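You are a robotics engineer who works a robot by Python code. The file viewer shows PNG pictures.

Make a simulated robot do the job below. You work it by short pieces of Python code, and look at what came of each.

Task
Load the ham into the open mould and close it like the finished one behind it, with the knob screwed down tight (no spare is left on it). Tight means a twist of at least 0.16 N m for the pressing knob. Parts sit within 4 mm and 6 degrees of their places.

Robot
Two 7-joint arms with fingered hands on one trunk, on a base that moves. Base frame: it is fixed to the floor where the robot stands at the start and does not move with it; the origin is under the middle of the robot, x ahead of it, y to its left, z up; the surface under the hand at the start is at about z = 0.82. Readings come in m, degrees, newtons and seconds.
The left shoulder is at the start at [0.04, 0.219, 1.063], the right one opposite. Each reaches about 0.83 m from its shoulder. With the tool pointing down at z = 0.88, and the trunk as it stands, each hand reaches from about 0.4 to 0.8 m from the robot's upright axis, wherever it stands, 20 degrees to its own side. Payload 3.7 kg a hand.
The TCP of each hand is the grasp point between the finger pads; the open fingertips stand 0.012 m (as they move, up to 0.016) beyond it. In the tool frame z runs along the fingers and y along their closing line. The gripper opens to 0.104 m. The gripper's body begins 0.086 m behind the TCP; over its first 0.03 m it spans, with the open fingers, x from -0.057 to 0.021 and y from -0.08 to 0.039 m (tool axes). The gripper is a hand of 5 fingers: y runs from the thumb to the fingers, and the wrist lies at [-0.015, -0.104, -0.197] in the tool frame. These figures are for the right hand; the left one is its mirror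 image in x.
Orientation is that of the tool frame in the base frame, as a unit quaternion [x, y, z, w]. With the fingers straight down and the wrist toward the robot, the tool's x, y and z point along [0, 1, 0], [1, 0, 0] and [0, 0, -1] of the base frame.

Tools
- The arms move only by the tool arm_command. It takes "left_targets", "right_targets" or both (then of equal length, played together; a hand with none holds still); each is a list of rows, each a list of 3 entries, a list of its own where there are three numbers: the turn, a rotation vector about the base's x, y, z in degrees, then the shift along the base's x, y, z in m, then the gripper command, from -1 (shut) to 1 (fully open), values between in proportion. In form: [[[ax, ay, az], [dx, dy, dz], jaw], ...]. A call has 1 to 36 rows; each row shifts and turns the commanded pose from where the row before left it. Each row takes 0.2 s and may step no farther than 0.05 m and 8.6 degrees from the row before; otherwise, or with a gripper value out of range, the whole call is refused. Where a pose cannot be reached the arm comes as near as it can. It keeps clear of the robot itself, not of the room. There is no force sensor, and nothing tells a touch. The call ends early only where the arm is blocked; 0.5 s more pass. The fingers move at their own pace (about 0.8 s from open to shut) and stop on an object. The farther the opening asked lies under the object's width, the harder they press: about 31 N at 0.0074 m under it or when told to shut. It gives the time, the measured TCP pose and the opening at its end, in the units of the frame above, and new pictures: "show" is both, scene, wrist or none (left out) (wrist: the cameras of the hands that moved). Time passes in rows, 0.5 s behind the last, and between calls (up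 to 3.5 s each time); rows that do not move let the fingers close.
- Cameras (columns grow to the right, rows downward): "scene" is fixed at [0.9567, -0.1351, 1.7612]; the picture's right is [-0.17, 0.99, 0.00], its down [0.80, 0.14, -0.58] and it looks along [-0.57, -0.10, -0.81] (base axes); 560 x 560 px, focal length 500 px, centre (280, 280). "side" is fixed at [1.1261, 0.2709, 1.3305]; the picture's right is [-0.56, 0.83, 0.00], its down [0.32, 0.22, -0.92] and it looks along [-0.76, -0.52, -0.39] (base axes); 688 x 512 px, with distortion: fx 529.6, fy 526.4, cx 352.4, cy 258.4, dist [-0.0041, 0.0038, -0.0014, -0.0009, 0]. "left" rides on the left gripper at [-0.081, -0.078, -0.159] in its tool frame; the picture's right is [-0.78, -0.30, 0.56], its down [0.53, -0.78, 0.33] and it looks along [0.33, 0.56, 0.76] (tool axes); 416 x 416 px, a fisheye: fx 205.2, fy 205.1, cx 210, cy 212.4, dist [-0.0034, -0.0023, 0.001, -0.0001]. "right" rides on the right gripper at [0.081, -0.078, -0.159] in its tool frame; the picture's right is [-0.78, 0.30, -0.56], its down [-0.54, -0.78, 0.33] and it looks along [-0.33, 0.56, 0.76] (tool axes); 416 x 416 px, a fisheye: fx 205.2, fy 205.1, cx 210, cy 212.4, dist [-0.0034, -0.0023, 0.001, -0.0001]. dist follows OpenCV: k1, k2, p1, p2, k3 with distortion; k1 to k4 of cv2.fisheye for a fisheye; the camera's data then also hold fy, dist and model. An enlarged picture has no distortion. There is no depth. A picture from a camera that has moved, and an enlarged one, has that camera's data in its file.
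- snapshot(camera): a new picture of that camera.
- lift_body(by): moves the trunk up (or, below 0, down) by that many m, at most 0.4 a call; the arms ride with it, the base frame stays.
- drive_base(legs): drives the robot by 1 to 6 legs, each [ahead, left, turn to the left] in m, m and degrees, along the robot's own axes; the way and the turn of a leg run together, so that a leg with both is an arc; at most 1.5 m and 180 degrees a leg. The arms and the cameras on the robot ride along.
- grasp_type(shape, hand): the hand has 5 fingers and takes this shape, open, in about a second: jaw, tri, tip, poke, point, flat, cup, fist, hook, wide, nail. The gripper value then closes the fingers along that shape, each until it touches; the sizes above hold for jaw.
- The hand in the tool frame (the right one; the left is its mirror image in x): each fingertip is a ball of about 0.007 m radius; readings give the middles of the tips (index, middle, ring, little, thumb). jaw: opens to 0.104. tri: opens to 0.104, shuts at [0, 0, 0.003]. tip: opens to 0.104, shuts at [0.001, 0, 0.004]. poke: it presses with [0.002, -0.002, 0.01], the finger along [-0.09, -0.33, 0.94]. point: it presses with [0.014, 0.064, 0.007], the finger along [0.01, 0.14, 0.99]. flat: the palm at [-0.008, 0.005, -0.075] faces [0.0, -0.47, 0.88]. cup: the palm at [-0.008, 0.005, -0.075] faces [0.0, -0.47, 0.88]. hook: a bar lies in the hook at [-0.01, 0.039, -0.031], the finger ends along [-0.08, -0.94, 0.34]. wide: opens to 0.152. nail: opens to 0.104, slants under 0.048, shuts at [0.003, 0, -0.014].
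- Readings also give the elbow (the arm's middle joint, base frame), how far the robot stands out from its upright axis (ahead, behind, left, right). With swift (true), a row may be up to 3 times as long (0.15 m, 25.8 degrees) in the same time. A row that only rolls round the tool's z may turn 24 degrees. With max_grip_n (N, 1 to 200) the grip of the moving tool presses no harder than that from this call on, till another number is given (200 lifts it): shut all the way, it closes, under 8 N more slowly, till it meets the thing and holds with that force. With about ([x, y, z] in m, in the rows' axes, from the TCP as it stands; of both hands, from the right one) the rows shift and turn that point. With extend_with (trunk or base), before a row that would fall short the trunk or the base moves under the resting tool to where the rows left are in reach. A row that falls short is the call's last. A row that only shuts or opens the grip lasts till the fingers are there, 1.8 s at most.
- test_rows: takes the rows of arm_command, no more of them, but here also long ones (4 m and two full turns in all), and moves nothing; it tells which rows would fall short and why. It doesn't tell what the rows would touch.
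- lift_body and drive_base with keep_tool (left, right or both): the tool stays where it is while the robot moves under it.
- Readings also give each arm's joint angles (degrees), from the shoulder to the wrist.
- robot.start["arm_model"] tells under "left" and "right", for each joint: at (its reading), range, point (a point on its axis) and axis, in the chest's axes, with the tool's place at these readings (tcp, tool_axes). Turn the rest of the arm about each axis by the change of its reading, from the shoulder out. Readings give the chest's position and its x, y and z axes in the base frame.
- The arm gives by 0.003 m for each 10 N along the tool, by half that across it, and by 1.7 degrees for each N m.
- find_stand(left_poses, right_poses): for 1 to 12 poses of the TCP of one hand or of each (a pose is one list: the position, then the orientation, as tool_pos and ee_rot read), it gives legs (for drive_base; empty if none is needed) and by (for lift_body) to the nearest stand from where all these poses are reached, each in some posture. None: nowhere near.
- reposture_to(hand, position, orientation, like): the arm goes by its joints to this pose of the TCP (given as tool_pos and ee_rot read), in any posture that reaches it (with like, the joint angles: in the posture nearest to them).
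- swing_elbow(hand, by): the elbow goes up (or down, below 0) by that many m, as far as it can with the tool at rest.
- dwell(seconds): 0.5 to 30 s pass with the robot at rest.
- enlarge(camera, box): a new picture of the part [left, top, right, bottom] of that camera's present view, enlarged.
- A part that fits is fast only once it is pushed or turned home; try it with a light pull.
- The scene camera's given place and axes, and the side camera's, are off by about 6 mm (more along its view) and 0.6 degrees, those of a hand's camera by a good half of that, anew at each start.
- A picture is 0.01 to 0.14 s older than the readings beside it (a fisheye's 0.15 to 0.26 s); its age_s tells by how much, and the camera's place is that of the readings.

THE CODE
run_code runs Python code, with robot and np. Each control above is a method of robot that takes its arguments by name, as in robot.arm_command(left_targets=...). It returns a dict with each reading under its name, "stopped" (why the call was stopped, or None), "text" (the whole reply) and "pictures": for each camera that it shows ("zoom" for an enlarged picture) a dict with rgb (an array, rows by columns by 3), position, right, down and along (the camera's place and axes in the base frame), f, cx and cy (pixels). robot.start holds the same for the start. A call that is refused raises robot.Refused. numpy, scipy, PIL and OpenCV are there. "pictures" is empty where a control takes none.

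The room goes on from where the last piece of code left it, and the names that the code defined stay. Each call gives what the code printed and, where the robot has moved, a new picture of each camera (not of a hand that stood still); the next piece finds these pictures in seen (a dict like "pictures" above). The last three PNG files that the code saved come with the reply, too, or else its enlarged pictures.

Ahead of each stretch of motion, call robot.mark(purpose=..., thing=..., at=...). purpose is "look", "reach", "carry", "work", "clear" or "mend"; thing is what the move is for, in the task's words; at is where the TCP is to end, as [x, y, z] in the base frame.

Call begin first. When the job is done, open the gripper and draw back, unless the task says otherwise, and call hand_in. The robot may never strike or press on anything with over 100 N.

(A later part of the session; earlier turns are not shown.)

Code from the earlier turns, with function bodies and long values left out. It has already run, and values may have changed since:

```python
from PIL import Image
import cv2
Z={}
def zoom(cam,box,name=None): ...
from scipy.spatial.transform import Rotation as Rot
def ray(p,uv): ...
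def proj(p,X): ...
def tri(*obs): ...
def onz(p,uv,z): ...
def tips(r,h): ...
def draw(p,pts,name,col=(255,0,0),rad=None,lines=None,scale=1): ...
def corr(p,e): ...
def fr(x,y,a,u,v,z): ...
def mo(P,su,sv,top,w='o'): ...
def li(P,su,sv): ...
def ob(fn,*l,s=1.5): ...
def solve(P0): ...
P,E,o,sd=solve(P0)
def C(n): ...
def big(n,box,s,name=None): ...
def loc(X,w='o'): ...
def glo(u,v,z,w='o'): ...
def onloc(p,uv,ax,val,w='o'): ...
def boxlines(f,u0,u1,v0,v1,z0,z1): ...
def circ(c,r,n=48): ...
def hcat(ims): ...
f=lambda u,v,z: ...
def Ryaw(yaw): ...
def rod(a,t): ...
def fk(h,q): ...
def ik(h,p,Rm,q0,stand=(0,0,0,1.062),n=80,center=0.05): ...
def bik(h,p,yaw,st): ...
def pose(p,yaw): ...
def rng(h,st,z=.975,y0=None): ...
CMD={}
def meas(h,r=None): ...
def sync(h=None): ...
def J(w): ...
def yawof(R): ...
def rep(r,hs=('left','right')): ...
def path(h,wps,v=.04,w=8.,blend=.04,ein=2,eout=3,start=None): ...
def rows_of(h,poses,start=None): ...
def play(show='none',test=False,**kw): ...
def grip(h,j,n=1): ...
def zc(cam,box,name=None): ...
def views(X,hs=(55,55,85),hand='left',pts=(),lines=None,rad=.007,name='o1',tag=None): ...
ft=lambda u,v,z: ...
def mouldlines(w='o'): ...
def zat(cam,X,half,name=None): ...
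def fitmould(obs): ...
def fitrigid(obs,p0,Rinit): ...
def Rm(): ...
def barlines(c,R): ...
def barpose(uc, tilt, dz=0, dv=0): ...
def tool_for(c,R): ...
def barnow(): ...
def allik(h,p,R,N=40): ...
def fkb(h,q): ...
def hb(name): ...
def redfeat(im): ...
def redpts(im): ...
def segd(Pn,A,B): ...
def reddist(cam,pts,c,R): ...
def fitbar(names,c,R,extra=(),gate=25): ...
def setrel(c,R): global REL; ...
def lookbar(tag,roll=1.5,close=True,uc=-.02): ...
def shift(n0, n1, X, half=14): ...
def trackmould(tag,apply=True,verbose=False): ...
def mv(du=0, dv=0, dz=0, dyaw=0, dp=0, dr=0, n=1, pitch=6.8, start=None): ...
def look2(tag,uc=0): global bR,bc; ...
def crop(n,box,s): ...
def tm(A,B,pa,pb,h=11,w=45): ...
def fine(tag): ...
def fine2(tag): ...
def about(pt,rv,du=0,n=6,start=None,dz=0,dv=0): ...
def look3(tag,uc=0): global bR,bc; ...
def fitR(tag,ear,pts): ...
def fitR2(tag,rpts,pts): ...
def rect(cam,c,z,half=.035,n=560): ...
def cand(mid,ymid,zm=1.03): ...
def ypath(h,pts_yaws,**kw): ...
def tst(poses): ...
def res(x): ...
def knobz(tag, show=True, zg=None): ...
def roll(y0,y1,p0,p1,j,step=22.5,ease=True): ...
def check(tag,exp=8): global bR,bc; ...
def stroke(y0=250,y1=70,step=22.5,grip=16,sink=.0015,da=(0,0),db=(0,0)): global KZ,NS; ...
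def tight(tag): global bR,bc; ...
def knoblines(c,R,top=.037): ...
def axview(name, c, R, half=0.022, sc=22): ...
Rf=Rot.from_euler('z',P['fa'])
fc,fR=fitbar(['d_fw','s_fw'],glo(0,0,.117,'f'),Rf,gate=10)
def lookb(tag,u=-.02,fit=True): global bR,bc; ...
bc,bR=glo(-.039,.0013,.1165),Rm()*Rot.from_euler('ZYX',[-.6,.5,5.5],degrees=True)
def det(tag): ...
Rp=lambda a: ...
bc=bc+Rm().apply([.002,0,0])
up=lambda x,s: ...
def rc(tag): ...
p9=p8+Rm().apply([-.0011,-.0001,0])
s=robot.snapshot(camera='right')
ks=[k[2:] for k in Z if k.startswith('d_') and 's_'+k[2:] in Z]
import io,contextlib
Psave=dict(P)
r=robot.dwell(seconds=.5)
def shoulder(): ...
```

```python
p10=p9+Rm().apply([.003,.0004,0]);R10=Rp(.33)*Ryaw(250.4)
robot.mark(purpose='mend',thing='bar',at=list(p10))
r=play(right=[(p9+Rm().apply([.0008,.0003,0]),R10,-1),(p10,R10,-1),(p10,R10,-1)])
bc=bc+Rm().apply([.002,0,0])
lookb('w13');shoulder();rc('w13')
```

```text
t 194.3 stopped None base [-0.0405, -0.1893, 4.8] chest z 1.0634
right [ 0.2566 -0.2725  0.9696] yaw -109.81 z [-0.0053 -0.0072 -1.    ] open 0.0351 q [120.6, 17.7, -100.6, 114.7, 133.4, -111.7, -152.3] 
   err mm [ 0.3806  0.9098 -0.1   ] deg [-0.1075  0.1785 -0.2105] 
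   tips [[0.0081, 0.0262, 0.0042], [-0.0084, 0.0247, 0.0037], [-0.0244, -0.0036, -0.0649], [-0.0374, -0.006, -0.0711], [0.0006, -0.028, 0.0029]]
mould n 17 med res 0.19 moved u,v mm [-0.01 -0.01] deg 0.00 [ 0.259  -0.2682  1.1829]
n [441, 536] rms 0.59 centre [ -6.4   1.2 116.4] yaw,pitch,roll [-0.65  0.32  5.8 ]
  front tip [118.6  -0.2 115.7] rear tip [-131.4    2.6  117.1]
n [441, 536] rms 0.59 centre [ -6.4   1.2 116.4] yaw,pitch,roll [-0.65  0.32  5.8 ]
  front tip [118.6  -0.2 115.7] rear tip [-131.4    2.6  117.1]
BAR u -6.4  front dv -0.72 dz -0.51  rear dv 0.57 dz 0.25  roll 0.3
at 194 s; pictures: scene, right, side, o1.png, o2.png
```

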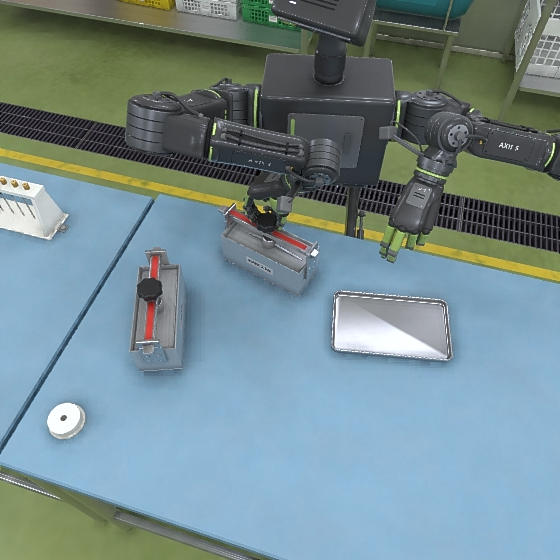

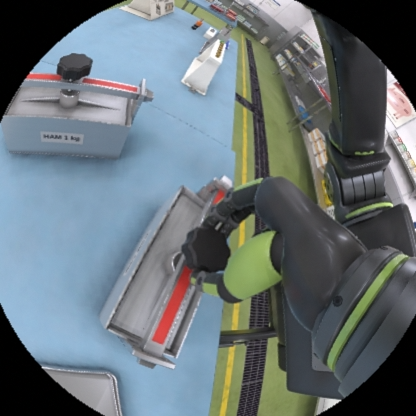

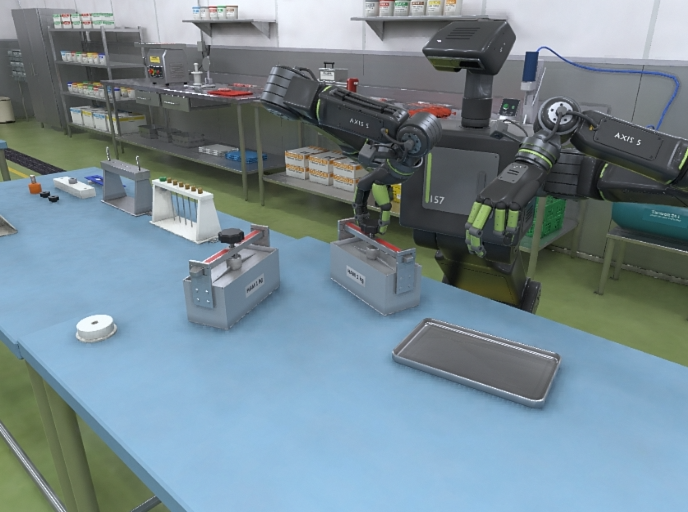

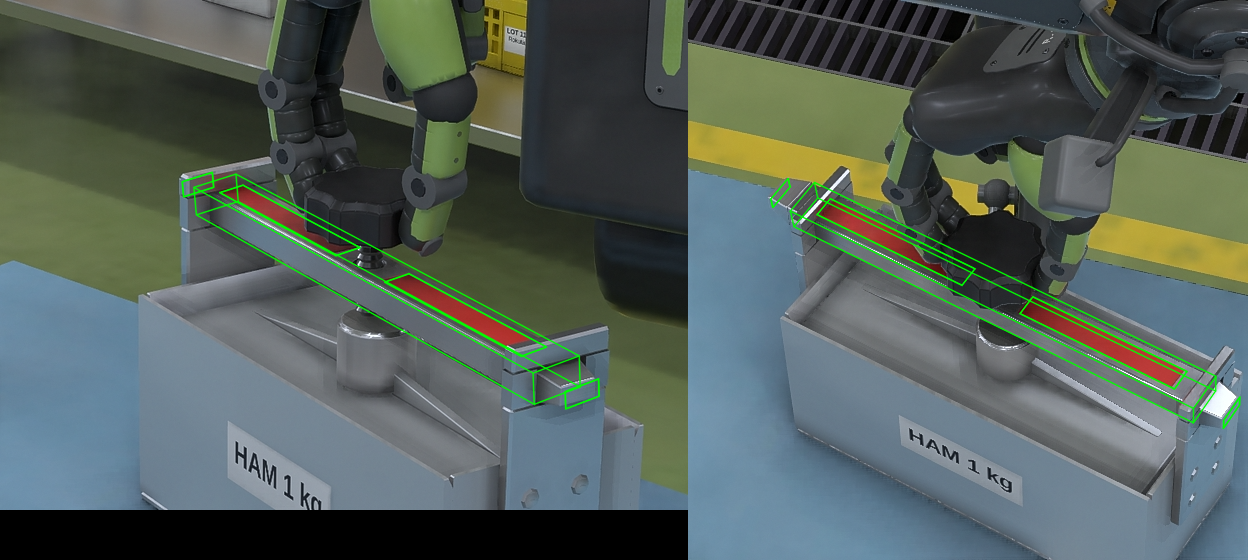

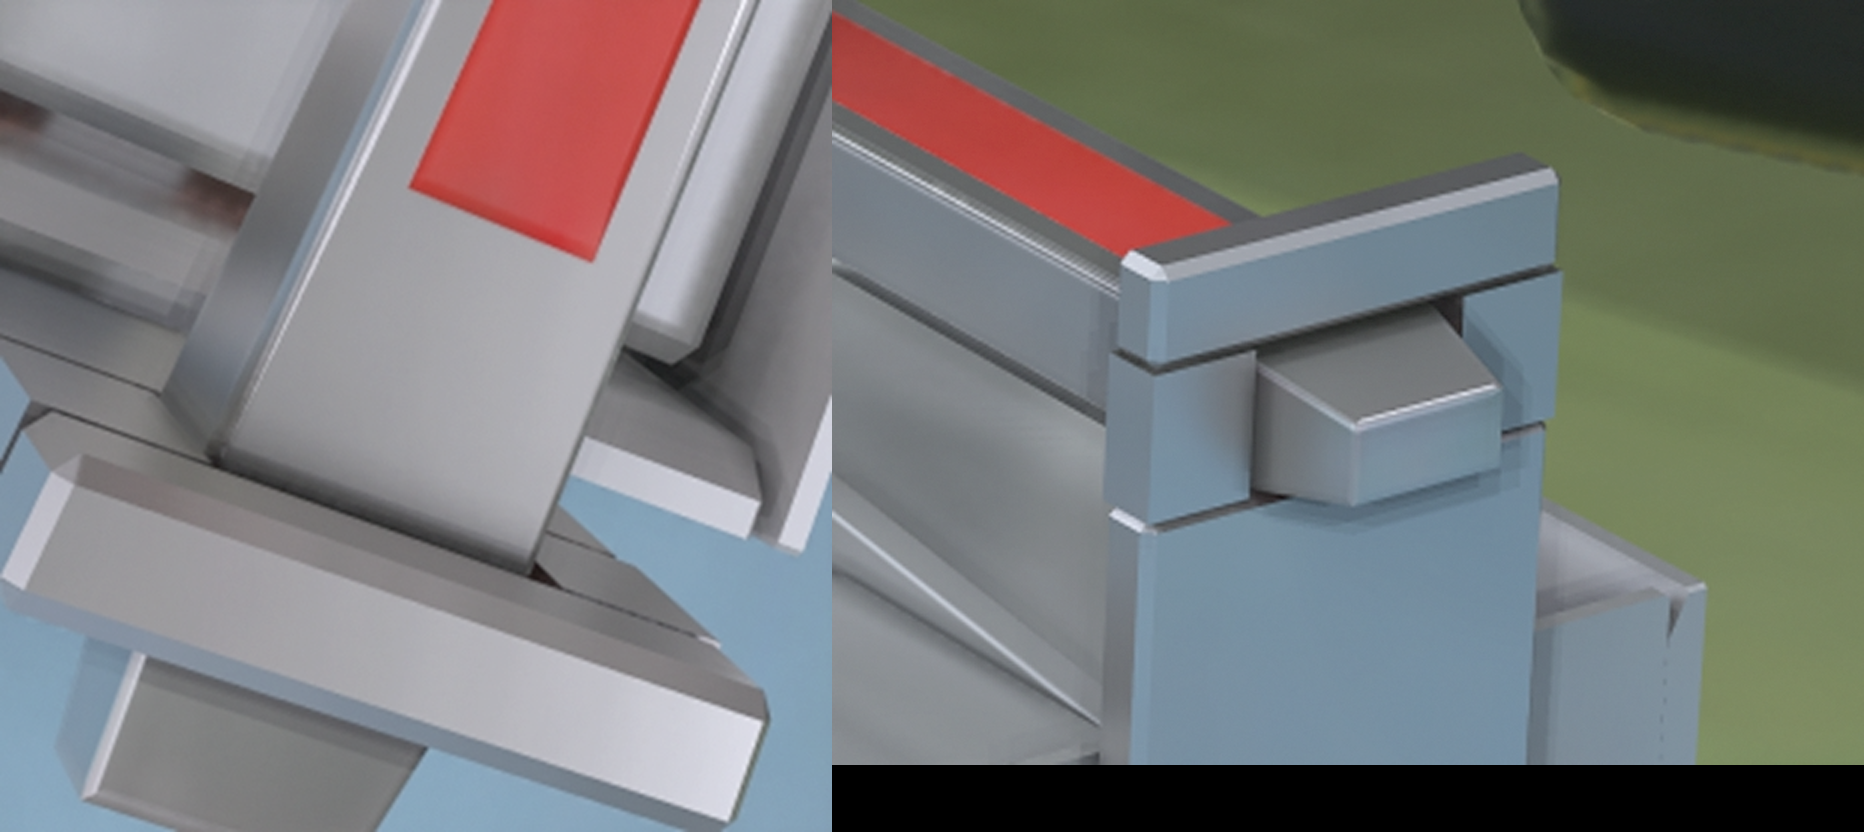

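```python
p11=p10+Rm().apply([.006,0,-.0002]);R11=Rp(.1)*Ryaw(250.6)
robot.mark(purpose='mend',thing='bar',at=list(p11))
r=play(right=path('right',[(p11,R11,-1)],v=.004,w=2,ein=1,eout=1)+[(p11,R11,-1)])
bc=bc+Rm().apply([.006,0,0])
lookb('w14');shoulder();det('w14')
zat('side',glo(0,0,.128),22,'d_k14');zat('scene',glo(0,0,.15),22,'s_k14');Z['r_k14']=zoom('right',[150,190,270,310])
Image.fromarray(hcat([Z[n]['rgb'] for n in ('d_k14','s_k14','r_k14')])).save('o3.png')
```

```text
t 195.4 stopped None base [-0.0405, -0.1892, 4.8] chest z 1.0632
right [ 0.2585 -0.2681  0.9697] yaw -109.81 z [-0.0079  0.0014 -1.    ] open 0.0352 q [120.4, 17.2, -100.1, 113.8, 133.4, -111.7, -152.6] 
   err mm [ 0.0111 -0.2444  0.2   ] deg [ 0.1697  0.4137 -0.4105] 
   tips [[0.0081, 0.0262, 0.0042], [-0.0084, 0.0247, 0.0037], [-0.0244, -0.0036, -0.0649], [-0.0374, -0.006, -0.0711], [0.0006, -0.028, 0.0029]]
mould n 18 med res 0.17 moved u,v mm [-0.01  0.01] deg -0.00 [ 0.259  -0.2682  1.1828]
n [441, 552] rms 0.57 centre [ -1.4   1.2 116.9] yaw,pitch,roll [-0.6   0.16  5.43]
  front tip [123.6  -0.2 116.6] rear tip [-126.3    2.5  117.3]
n [441, 552] rms 0.57 centre [ -1.4   1.2 116.9] yaw,pitch,roll [-0.6   0.16  5.43]
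  front tip [123.6  -0.2 116.6] rear tip [-126.3    2.5  117.3]
BAR u -1.4  front dv -0.65 dz 0.34  rear dv 0.49 dz 0.53  roll -0.1
at 195 s; pictures: scene, right, side, o1.png, o2.png, o3.png
```

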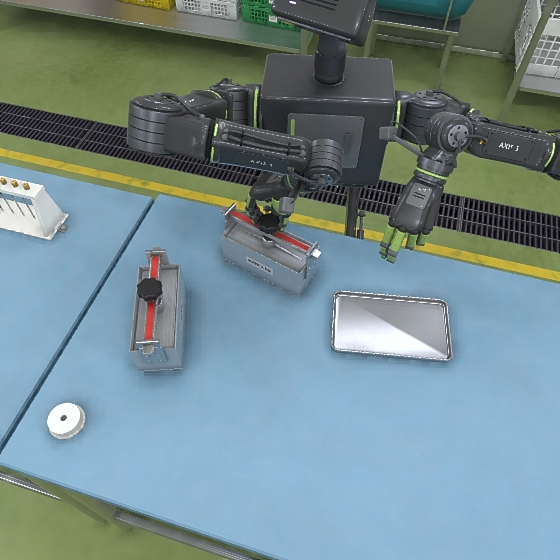

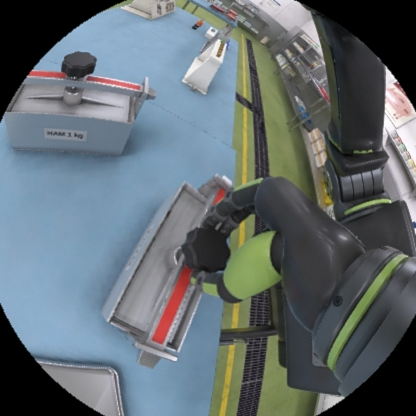

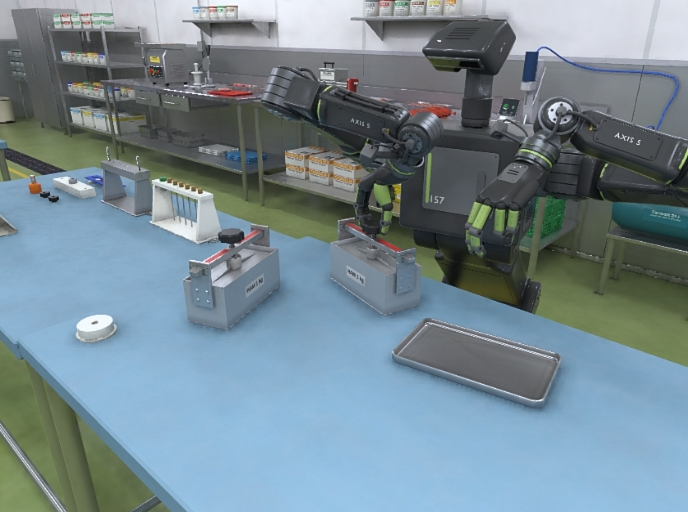

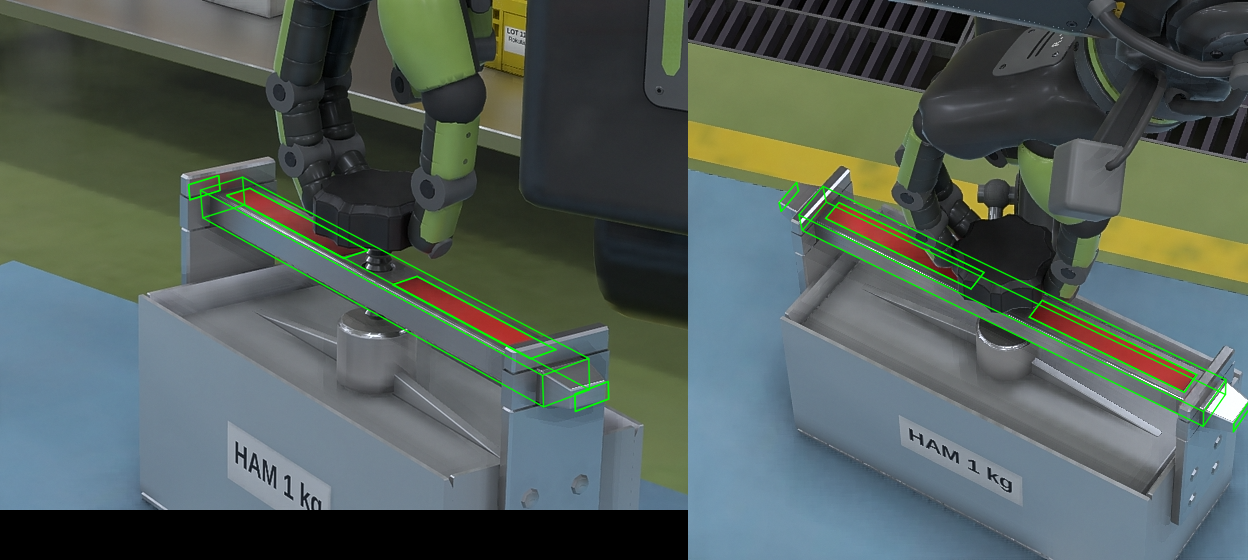

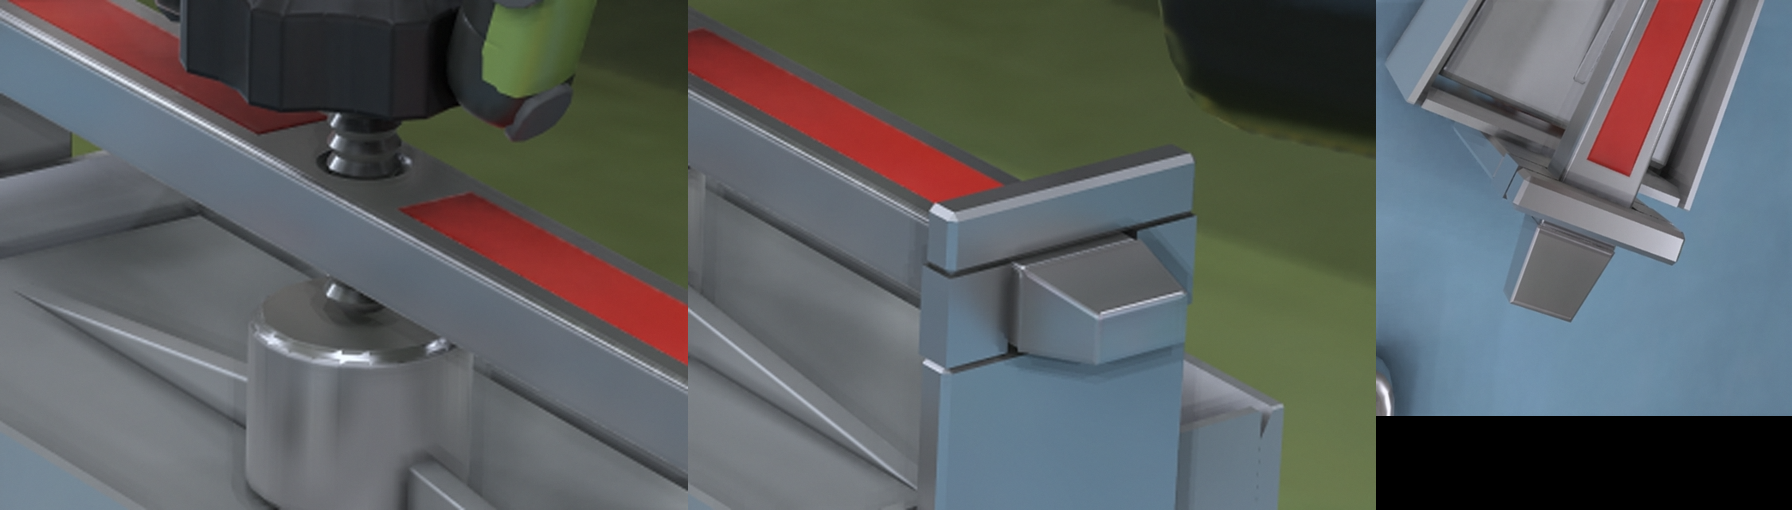

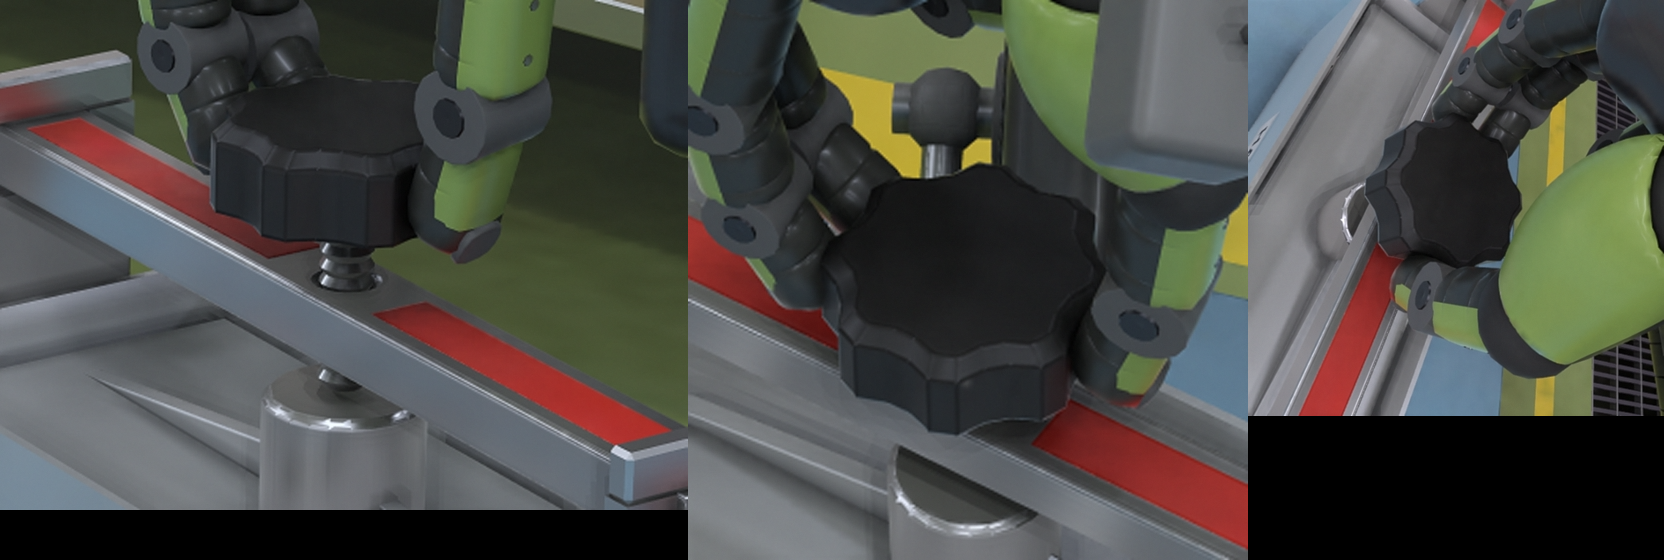

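```python
from scipy.ndimage import gaussian_filter1d as gf
def kprof(name,c):
    cm=C(name);ang=np.radians(np.arange(-30,62,.25));zs=np.arange(.0245,.031,.001)
    X=np.array([[c+[.0243*np.cos(a),.0243*np.sin(a),z] for a in ang] for z in zs])
    uv=proj(cm,X.reshape(-1,3)).reshape(len(zs),len(ang),2).astype(np.float32)-.5
    g=cv2.remap(cv2.cvtColor(cm['rgb'],cv2.COLOR_RGB2GRAY).astype(np.float32),uv[...,0],uv[...,1],cv2.INTER_CUBIC).mean(0)
    h=gf(g,2)-gf(g,10);i=[k for k in range(1,len(h)-1) if h[k]<h[k-1] and h[k]<=h[k+1] and h[k]<-1.2]
    return [(round(float(np.degrees(ang[k])),2),round(float(h[k]),1)) for k in i]
print('edges',kprof('d_k14',bc))
def tw(tag):
    lookb(tag);shoulder()
    zat('side',glo(0,0,.128),22,'d_k'+tag);zat('scene',glo(0,0,.15),22,'s_k'+tag);Z['r_k'+tag]=zoom('right',[150,190,270,310])
    Image.fromarray(hcat([Z[n+tag]['rgb'] for n in ('d_k','s_k','r_k')])).save('o2.png');print('edges',kprof('d_k'+tag,bc))
p12=p11+Rm().apply([.0006,0,-.0005])
robot.mark(purpose='work',thing='knob',at=list(p12))
r=play(right=[(p11+(p12-p11)*s,Ryaw(250.6-10.6*s),-1) for s in (.2,.5,.8,1,1)],max_grip_n=30)
tw('x1')
```

```text
edges [(-9.25, -5.2), (2.25, -4.1), (37.0, -3.8), (53.25, -7.6)]
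t 196.6 stopped None base [-0.0405, -0.1893, 4.8] chest z 1.063
right [ 0.2605 -0.2684  0.9683] yaw -119.77 z [-0.0039  0.001  -1.    ] open 0.0315 q [120.8, 18.0, -102.2, 111.4, 136.8, -109.7, -146.6] 
   err mm [ 1.7841 -1.0999 -0.7   ] deg [0.0593 0.2212 0.2331] 
   tips [[0.0095, 0.0238, 0.0035], [-0.0072, 0.0248, 0.0035], [-0.0244, -0.0036, -0.0649], [-0.0374, -0.006, -0.0711], [-0.006, -0.0267, 0.0036]]
mould n 18 med res 0.16 moved u,v mm [ 0.03 -0.01] deg -0.01 [ 0.259  -0.2682  1.1827]
n [441, 574] rms 0.60 centre [ -0.    1.1 116.4] yaw,pitch,roll [-0.5   0.26  3.06]
  front tip [125.    0.  115.9] rear tip [-125.     2.2  117. ]
n [441, 574] rms 0.60 centre [ -0.    1.1 116.4] yaw,pitch,roll [-0.5   0.26  3.06]
  front tip [125.    0.  115.9] rear tip [-125.     2.2  117. ]
BAR u -0.0  front dv -0.50 dz -0.33  rear dv 0.25 dz 0.20  roll -2.4
edges [(-6.5, -5.6), (4.5, -4.3), (39.0, -4.1), (53.5, -7.9)]
at 197 s; pictures: scene, right, side, o1.png, o2.png
```

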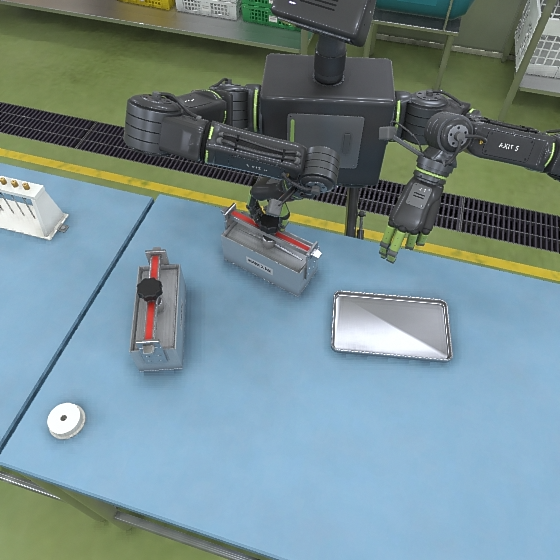

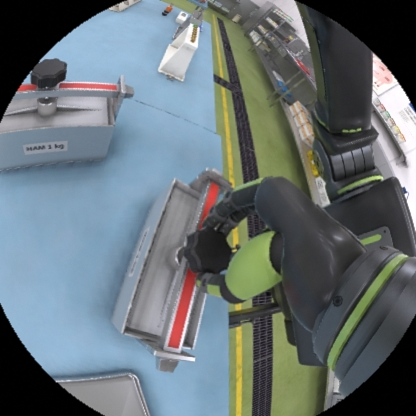

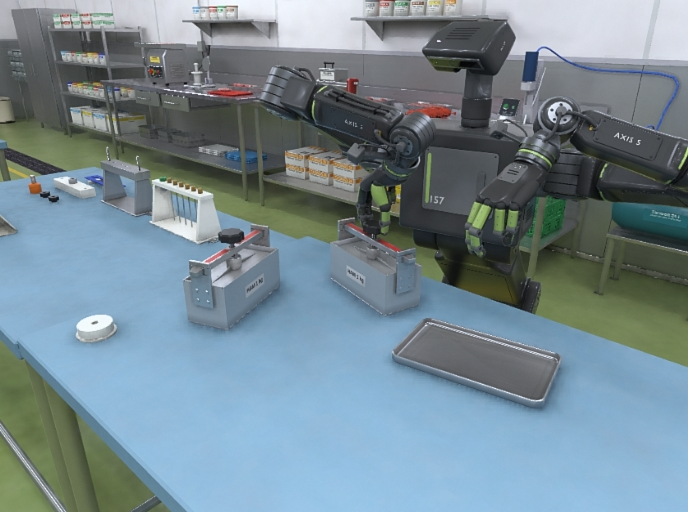

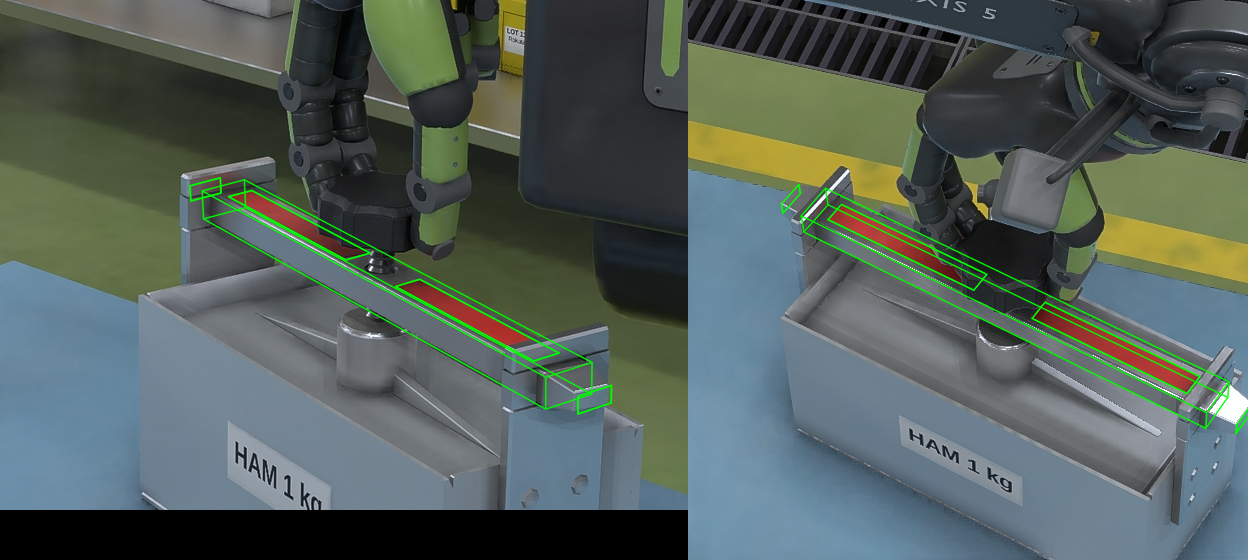

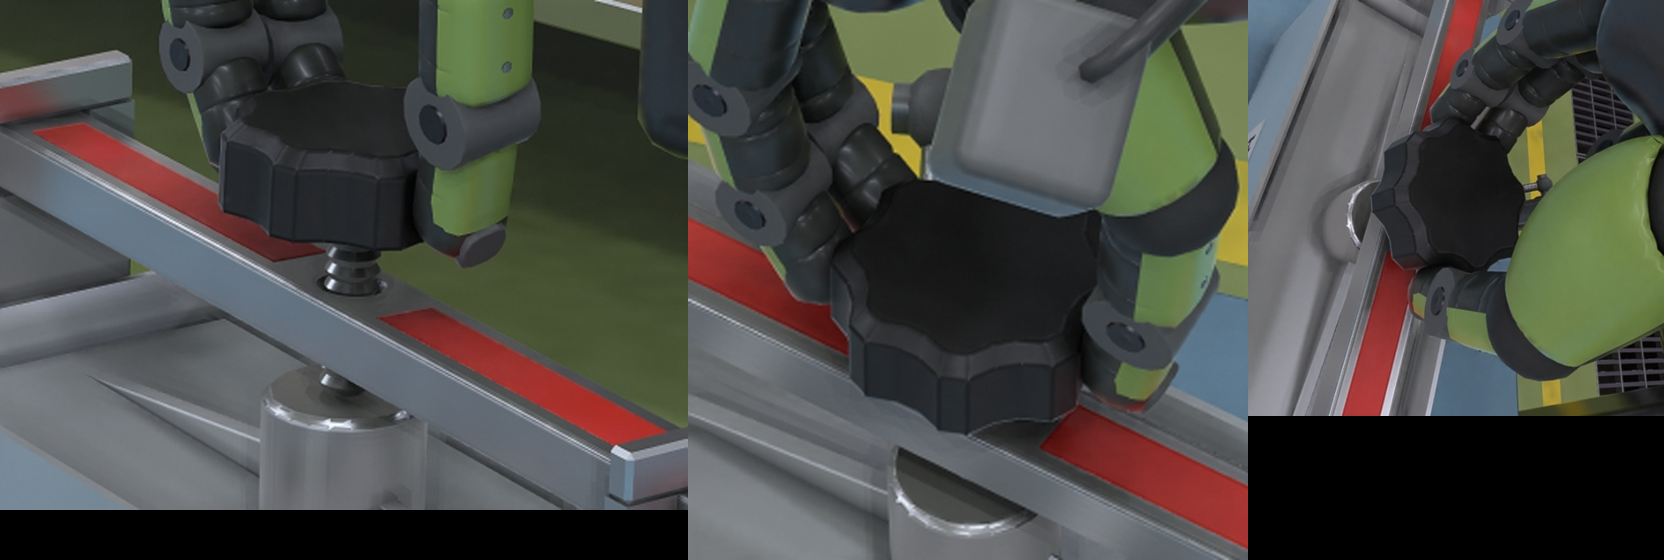

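```python
p13=p12+Rm().apply([-.0004,-.0006,0])
robot.mark(purpose='work',thing='knob',at=list(p13))
r=play(right=[(p12+(p13-p12)*s,Ryaw(240-5*s),-1) for s in (.35,.75,1,1,1)])
print('err in mould axes',Rm().inv().apply(meas('right')[0]-CMD['right'][0])*1000)
tw('x2')
```

```text
t 197.7 stopped None base [-0.0406, -0.1892, 4.8] chest z 1.064
right [ 0.2595 -0.2689  0.9703] yaw -124.30 z [-0.0006 -0.0019 -1.    ] open 0.0317 q [121.4, 18.4, -103.7, 110.6, 138.5, -108.2, -144.0] 
   err mm [ 0.3801 -1.0025  1.3   ] deg [-0.1092  0.0344  0.7019] 
   tips [[0.0095, 0.0238, 0.0035], [-0.0092, 0.0248, 0.0042], [-0.0244, -0.0036, -0.0649], [-0.0374, -0.006, -0.0711], [-0.006, -0.0267, 0.0036]]
err in mould axes [-0.7842 -0.7312  1.3   ]
mould n 17 med res 0.18 moved u,v mm [-0.14  2.63] deg -2.01 [ 0.2565 -0.2673  1.1477]
n [414, 559] rms 0.60 centre [  0.    1.2 116.5] yaw,pitch,roll [-0.56 -0.01  5.86]
  front tip [125.   -0.  116.5] rear tip [-125.     2.4  116.5]
n [414, 559] rms 0.60 centre [  0.    1.2 116.5] yaw,pitch,roll [-0.56 -0.01  5.86]
  front tip [125.   -0.  116.5] rear tip [-125.     2.4  116.5]
BAR u 0.0  front dv -0.52 dz 0.21  rear dv 0.45 dz -0.22  roll 0.4
edges [(-12.0, -6.2), (-0.5, -4.0), (34.5, -4.8), (46.5, -11.5), (53.0, -9.3)]
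at 198 s; pictures: scene, right, side, o1.png, o2.png
```

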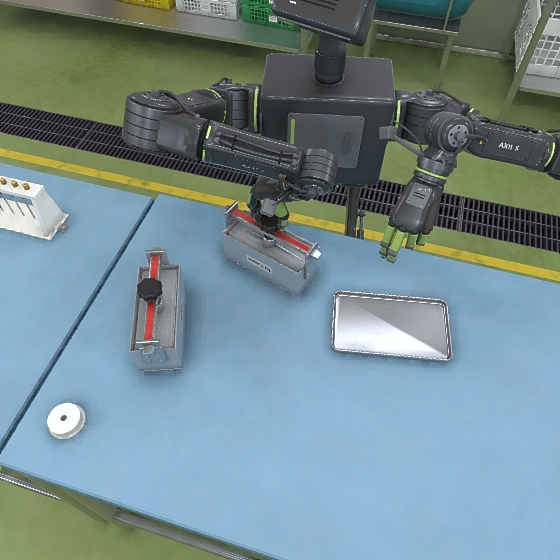

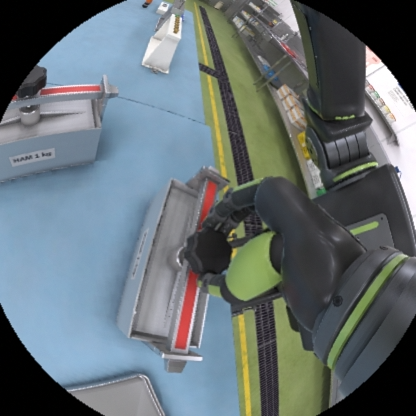

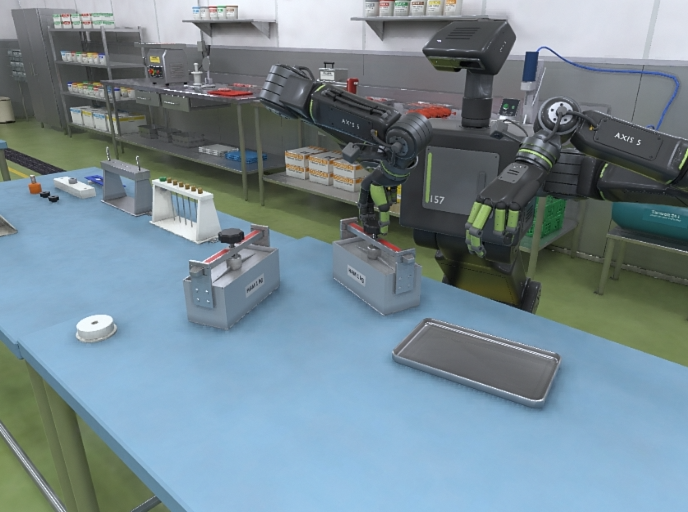

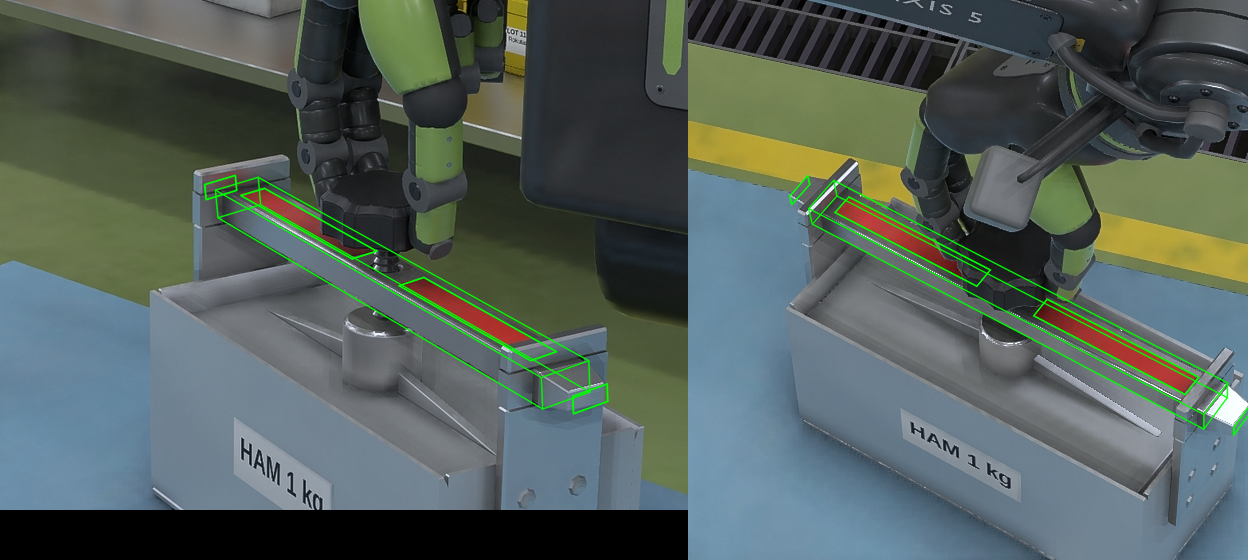

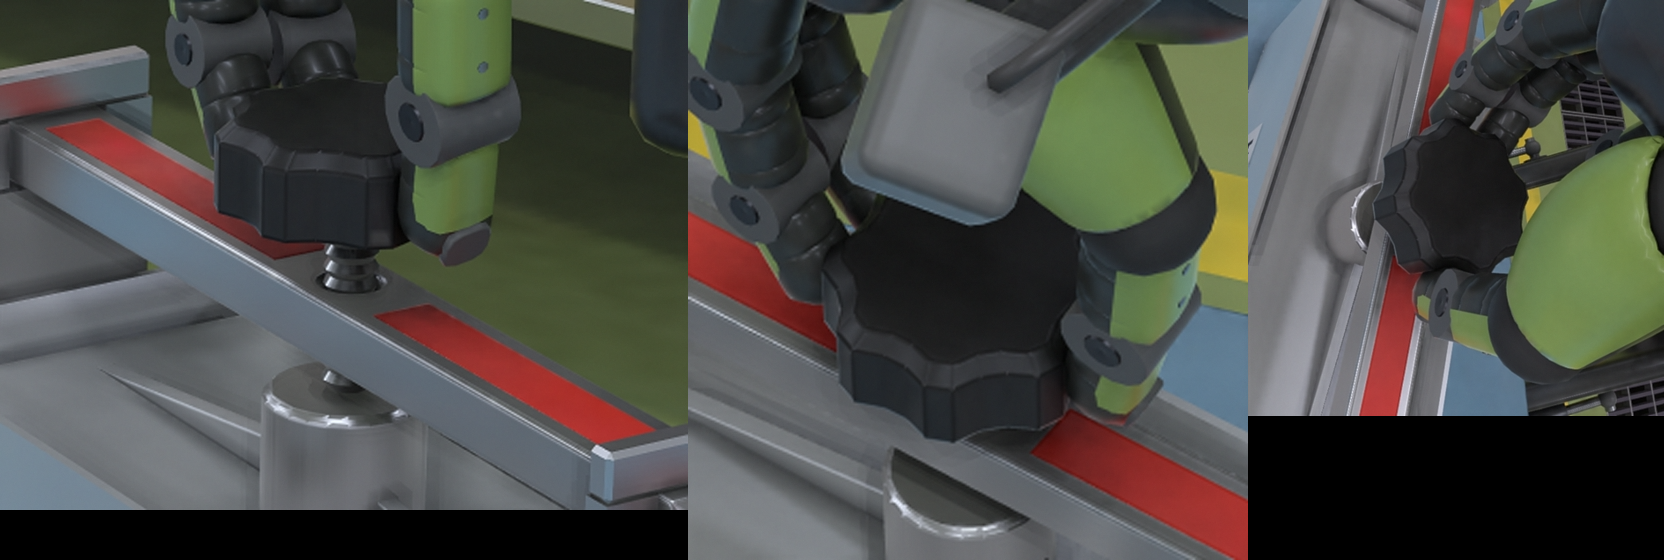

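```python
p14=p13+Rm().apply([-.0003,.0015,0])
robot.mark(purpose='clear',thing='knob',at=list(p14))
r=play(right=[((p13+p14)/2,Ryaw(238.5),-1),(p14,Ryaw(242),-1),(p14,Ryaw(242),J(.07))])
tw('x3')
```

```text
t 199.6 stopped None base [-0.0405, -0.1892, 4.8] chest z 1.064
right [ 0.2581 -0.2671  0.968 ] yaw -118.13 z [-0.0049 -0.0029 -1.    ] open 0.0683 q [120.6, 17.7, -102.0, 111.9, 136.4, -109.9, -147.4] 
   err mm [ 0.471   0.4551 -1.    ] deg [-0.1669  0.2778 -0.1281] 
   tips [[0.0084, 0.0421, 0.0035], [-0.009, 0.0415, 0.004], [-0.0242, -0.0081, -0.0565], [-0.0371, -0.0083, -0.0632], [-0.0002, -0.0431, 0.0015]]
mould n 13 med res 0.20 moved u,v mm [ 0.   -0.03] deg -0.02 [ 0.2565 -0.2673  1.1474]
n [414, 542] rms 0.60 centre [  0.1   1.2 115.9] yaw,pitch,roll [-0.56  0.19  5.62]
  front tip [125.1  -0.  115.4] rear tip [-124.9    2.4  116.3]
n [414, 542] rms 0.60 centre [  0.1   1.2 115.9] yaw,pitch,roll [-0.56  0.19  5.62]
  front tip [125.1  -0.  115.4] rear tip [-124.9    2.4  116.3]
BAR u 0.1  front dv -0.52 dz -0.78  rear dv 0.45 dz -0.48  roll 0.1
edges [(-11.25, -5.9), (0.25, -3.6), (35.0, -3.9), (46.25, -4.0)]
at 200 s; pictures: scene, right, side, o1.png, o2.png
```

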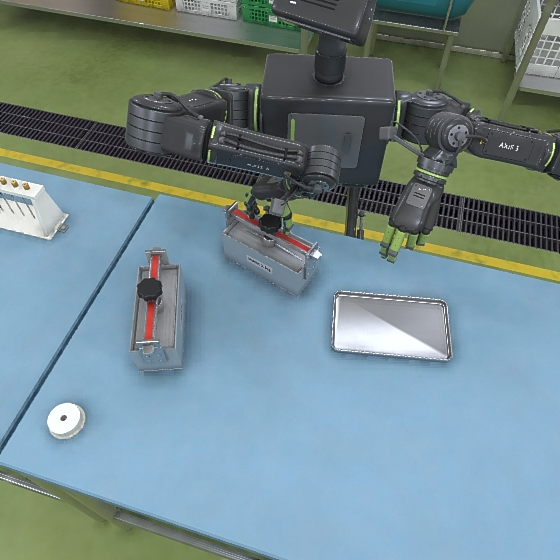

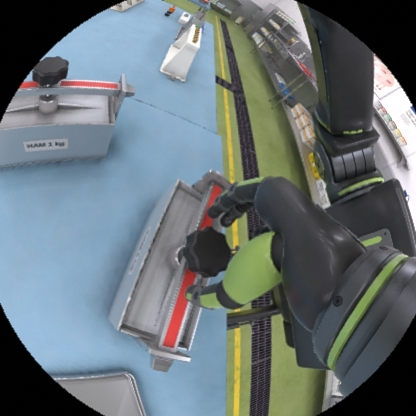

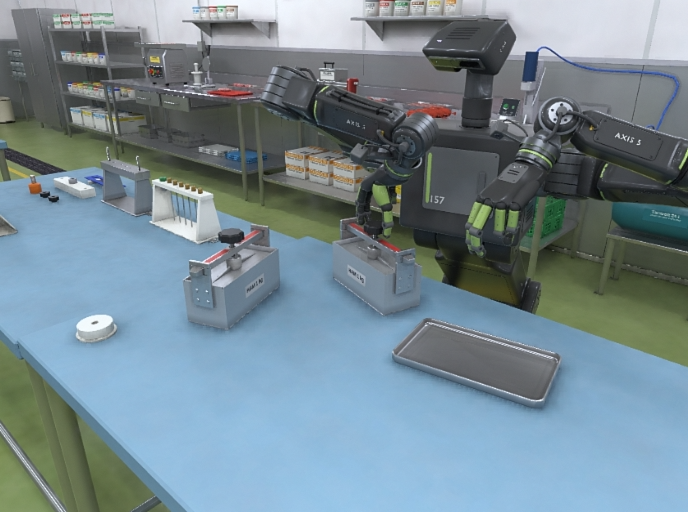

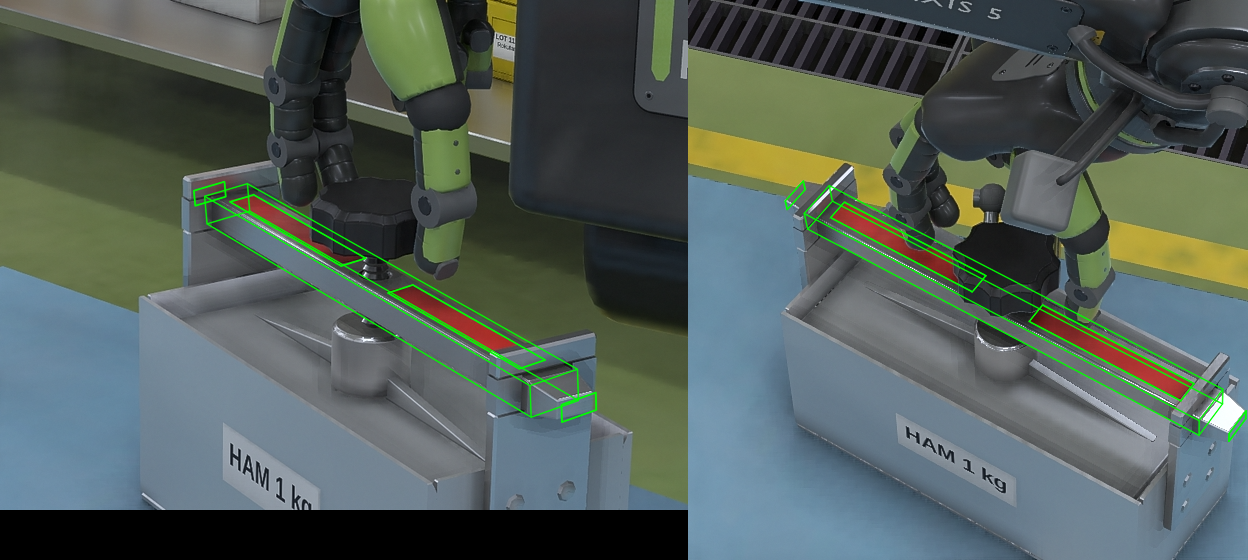

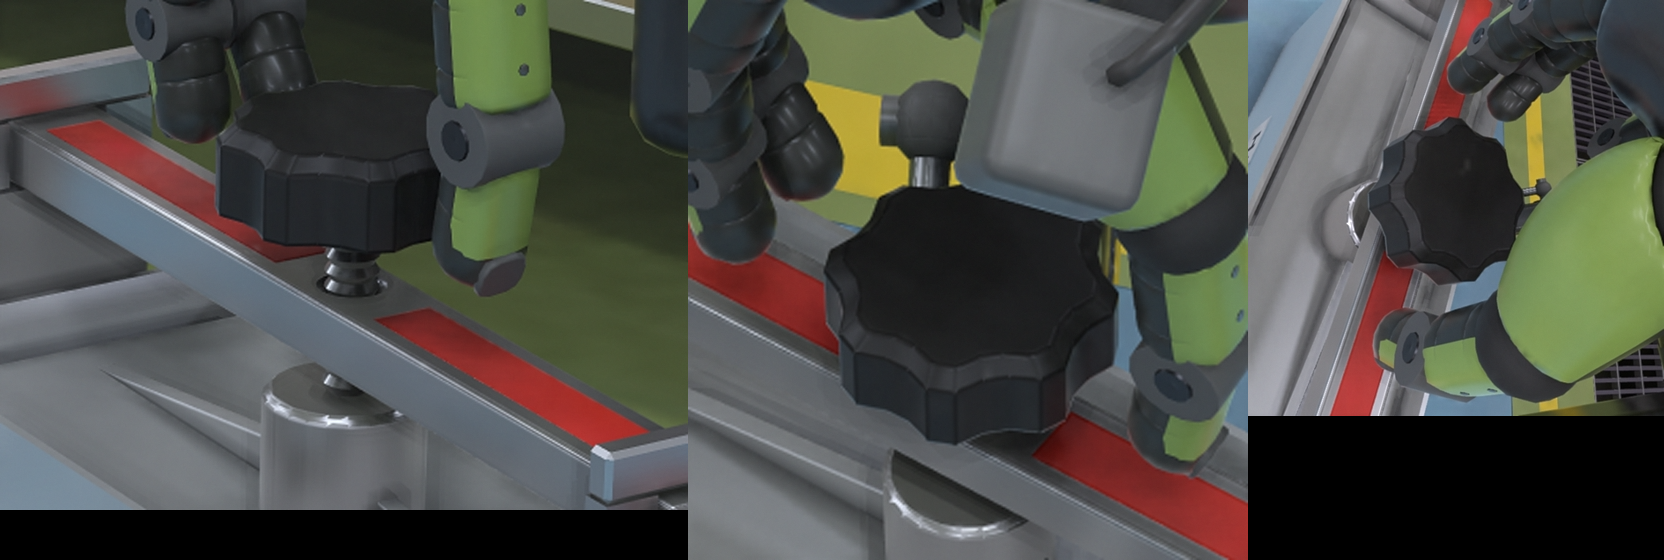

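```python
pe=p14+np.array([0.0,-.09,.13])
ps=path('right',[(p14+[0,0,.055],Ryaw(238),J(.08)),(pe,Ryaw(200),1)],v=.03,w=8,blend=.025)
t=tst(ps);print(len(ps),t)
if t.startswith('every row'):
    robot.mark(purpose='clear',thing='knob',at=list(pe))
    r=play(right=ps,max_grip_n=200)
    lookb('z1',u=0);shoulder()
    zat('side',glo(0,0,.128),22,'d_kz');zat('side',glo(0,0,.128,'f'),22,'d_fk2')
    Image.fromarray(hcat([axview('d_fk2',fc,Rf),axview('d_kz',bc,Rm())])).save('o2.png')
    Image.fromarray(hcat([zc('scene',[100,180,360,440])['rgb'],zc('side',[160,170,450,386])['rgb']])).save('o3.png')
```

```text
10 every row is in reach
t 202.1 stopped None base [-0.0405, -0.1892, 4.8] chest z 1.0639
right [ 0.2578 -0.3563  1.0986] yaw -160.05 z [-0.0028 -0.0005 -1.    ] open 0.0979 q [151.9, 31.3, -127.6, 101.8, 161.9, -115.1, -140.1] 
   err mm [ 0.171   1.2551 -0.4   ] deg [-0.0281  0.1596 -0.0497] 
   tips [[0.0089, 0.0577, 0.0033], [-0.0083, 0.0586, 0.0045], [-0.0253, -0.0076, -0.0549], [-0.0373, -0.0084, -0.0621], [-0.0001, -0.0589, 0.0012]]
mould n 20 med res 0.16 moved u,v mm [ 0.01 -0.03] deg -0.00 [ 0.2566 -0.2673  1.1474]
n [421, 580] rms 0.51 centre [  0.2   1.2 115.9] yaw,pitch,roll [-0.62  0.16  5.88]
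  front tip [125.2  -0.1 115.6] rear tip [-124.7    2.6  116.2]
n [421, 580] rms 0.51 centre [  0.2   1.2 115.9] yaw,pitch,roll [-0.62  0.16  5.88]
  front tip [125.2  -0.1 115.6] rear tip [-124.7    2.6  116.2]
BAR u 0.2  front dv -0.56 dz -0.67  rear dv 0.62 dz -0.51  roll 0.4
d_fk2 elev 21.6
d_kz elev 21.0
at 206 s; pictures: scene, right, side, o1.png, o2.png, o3.png
```

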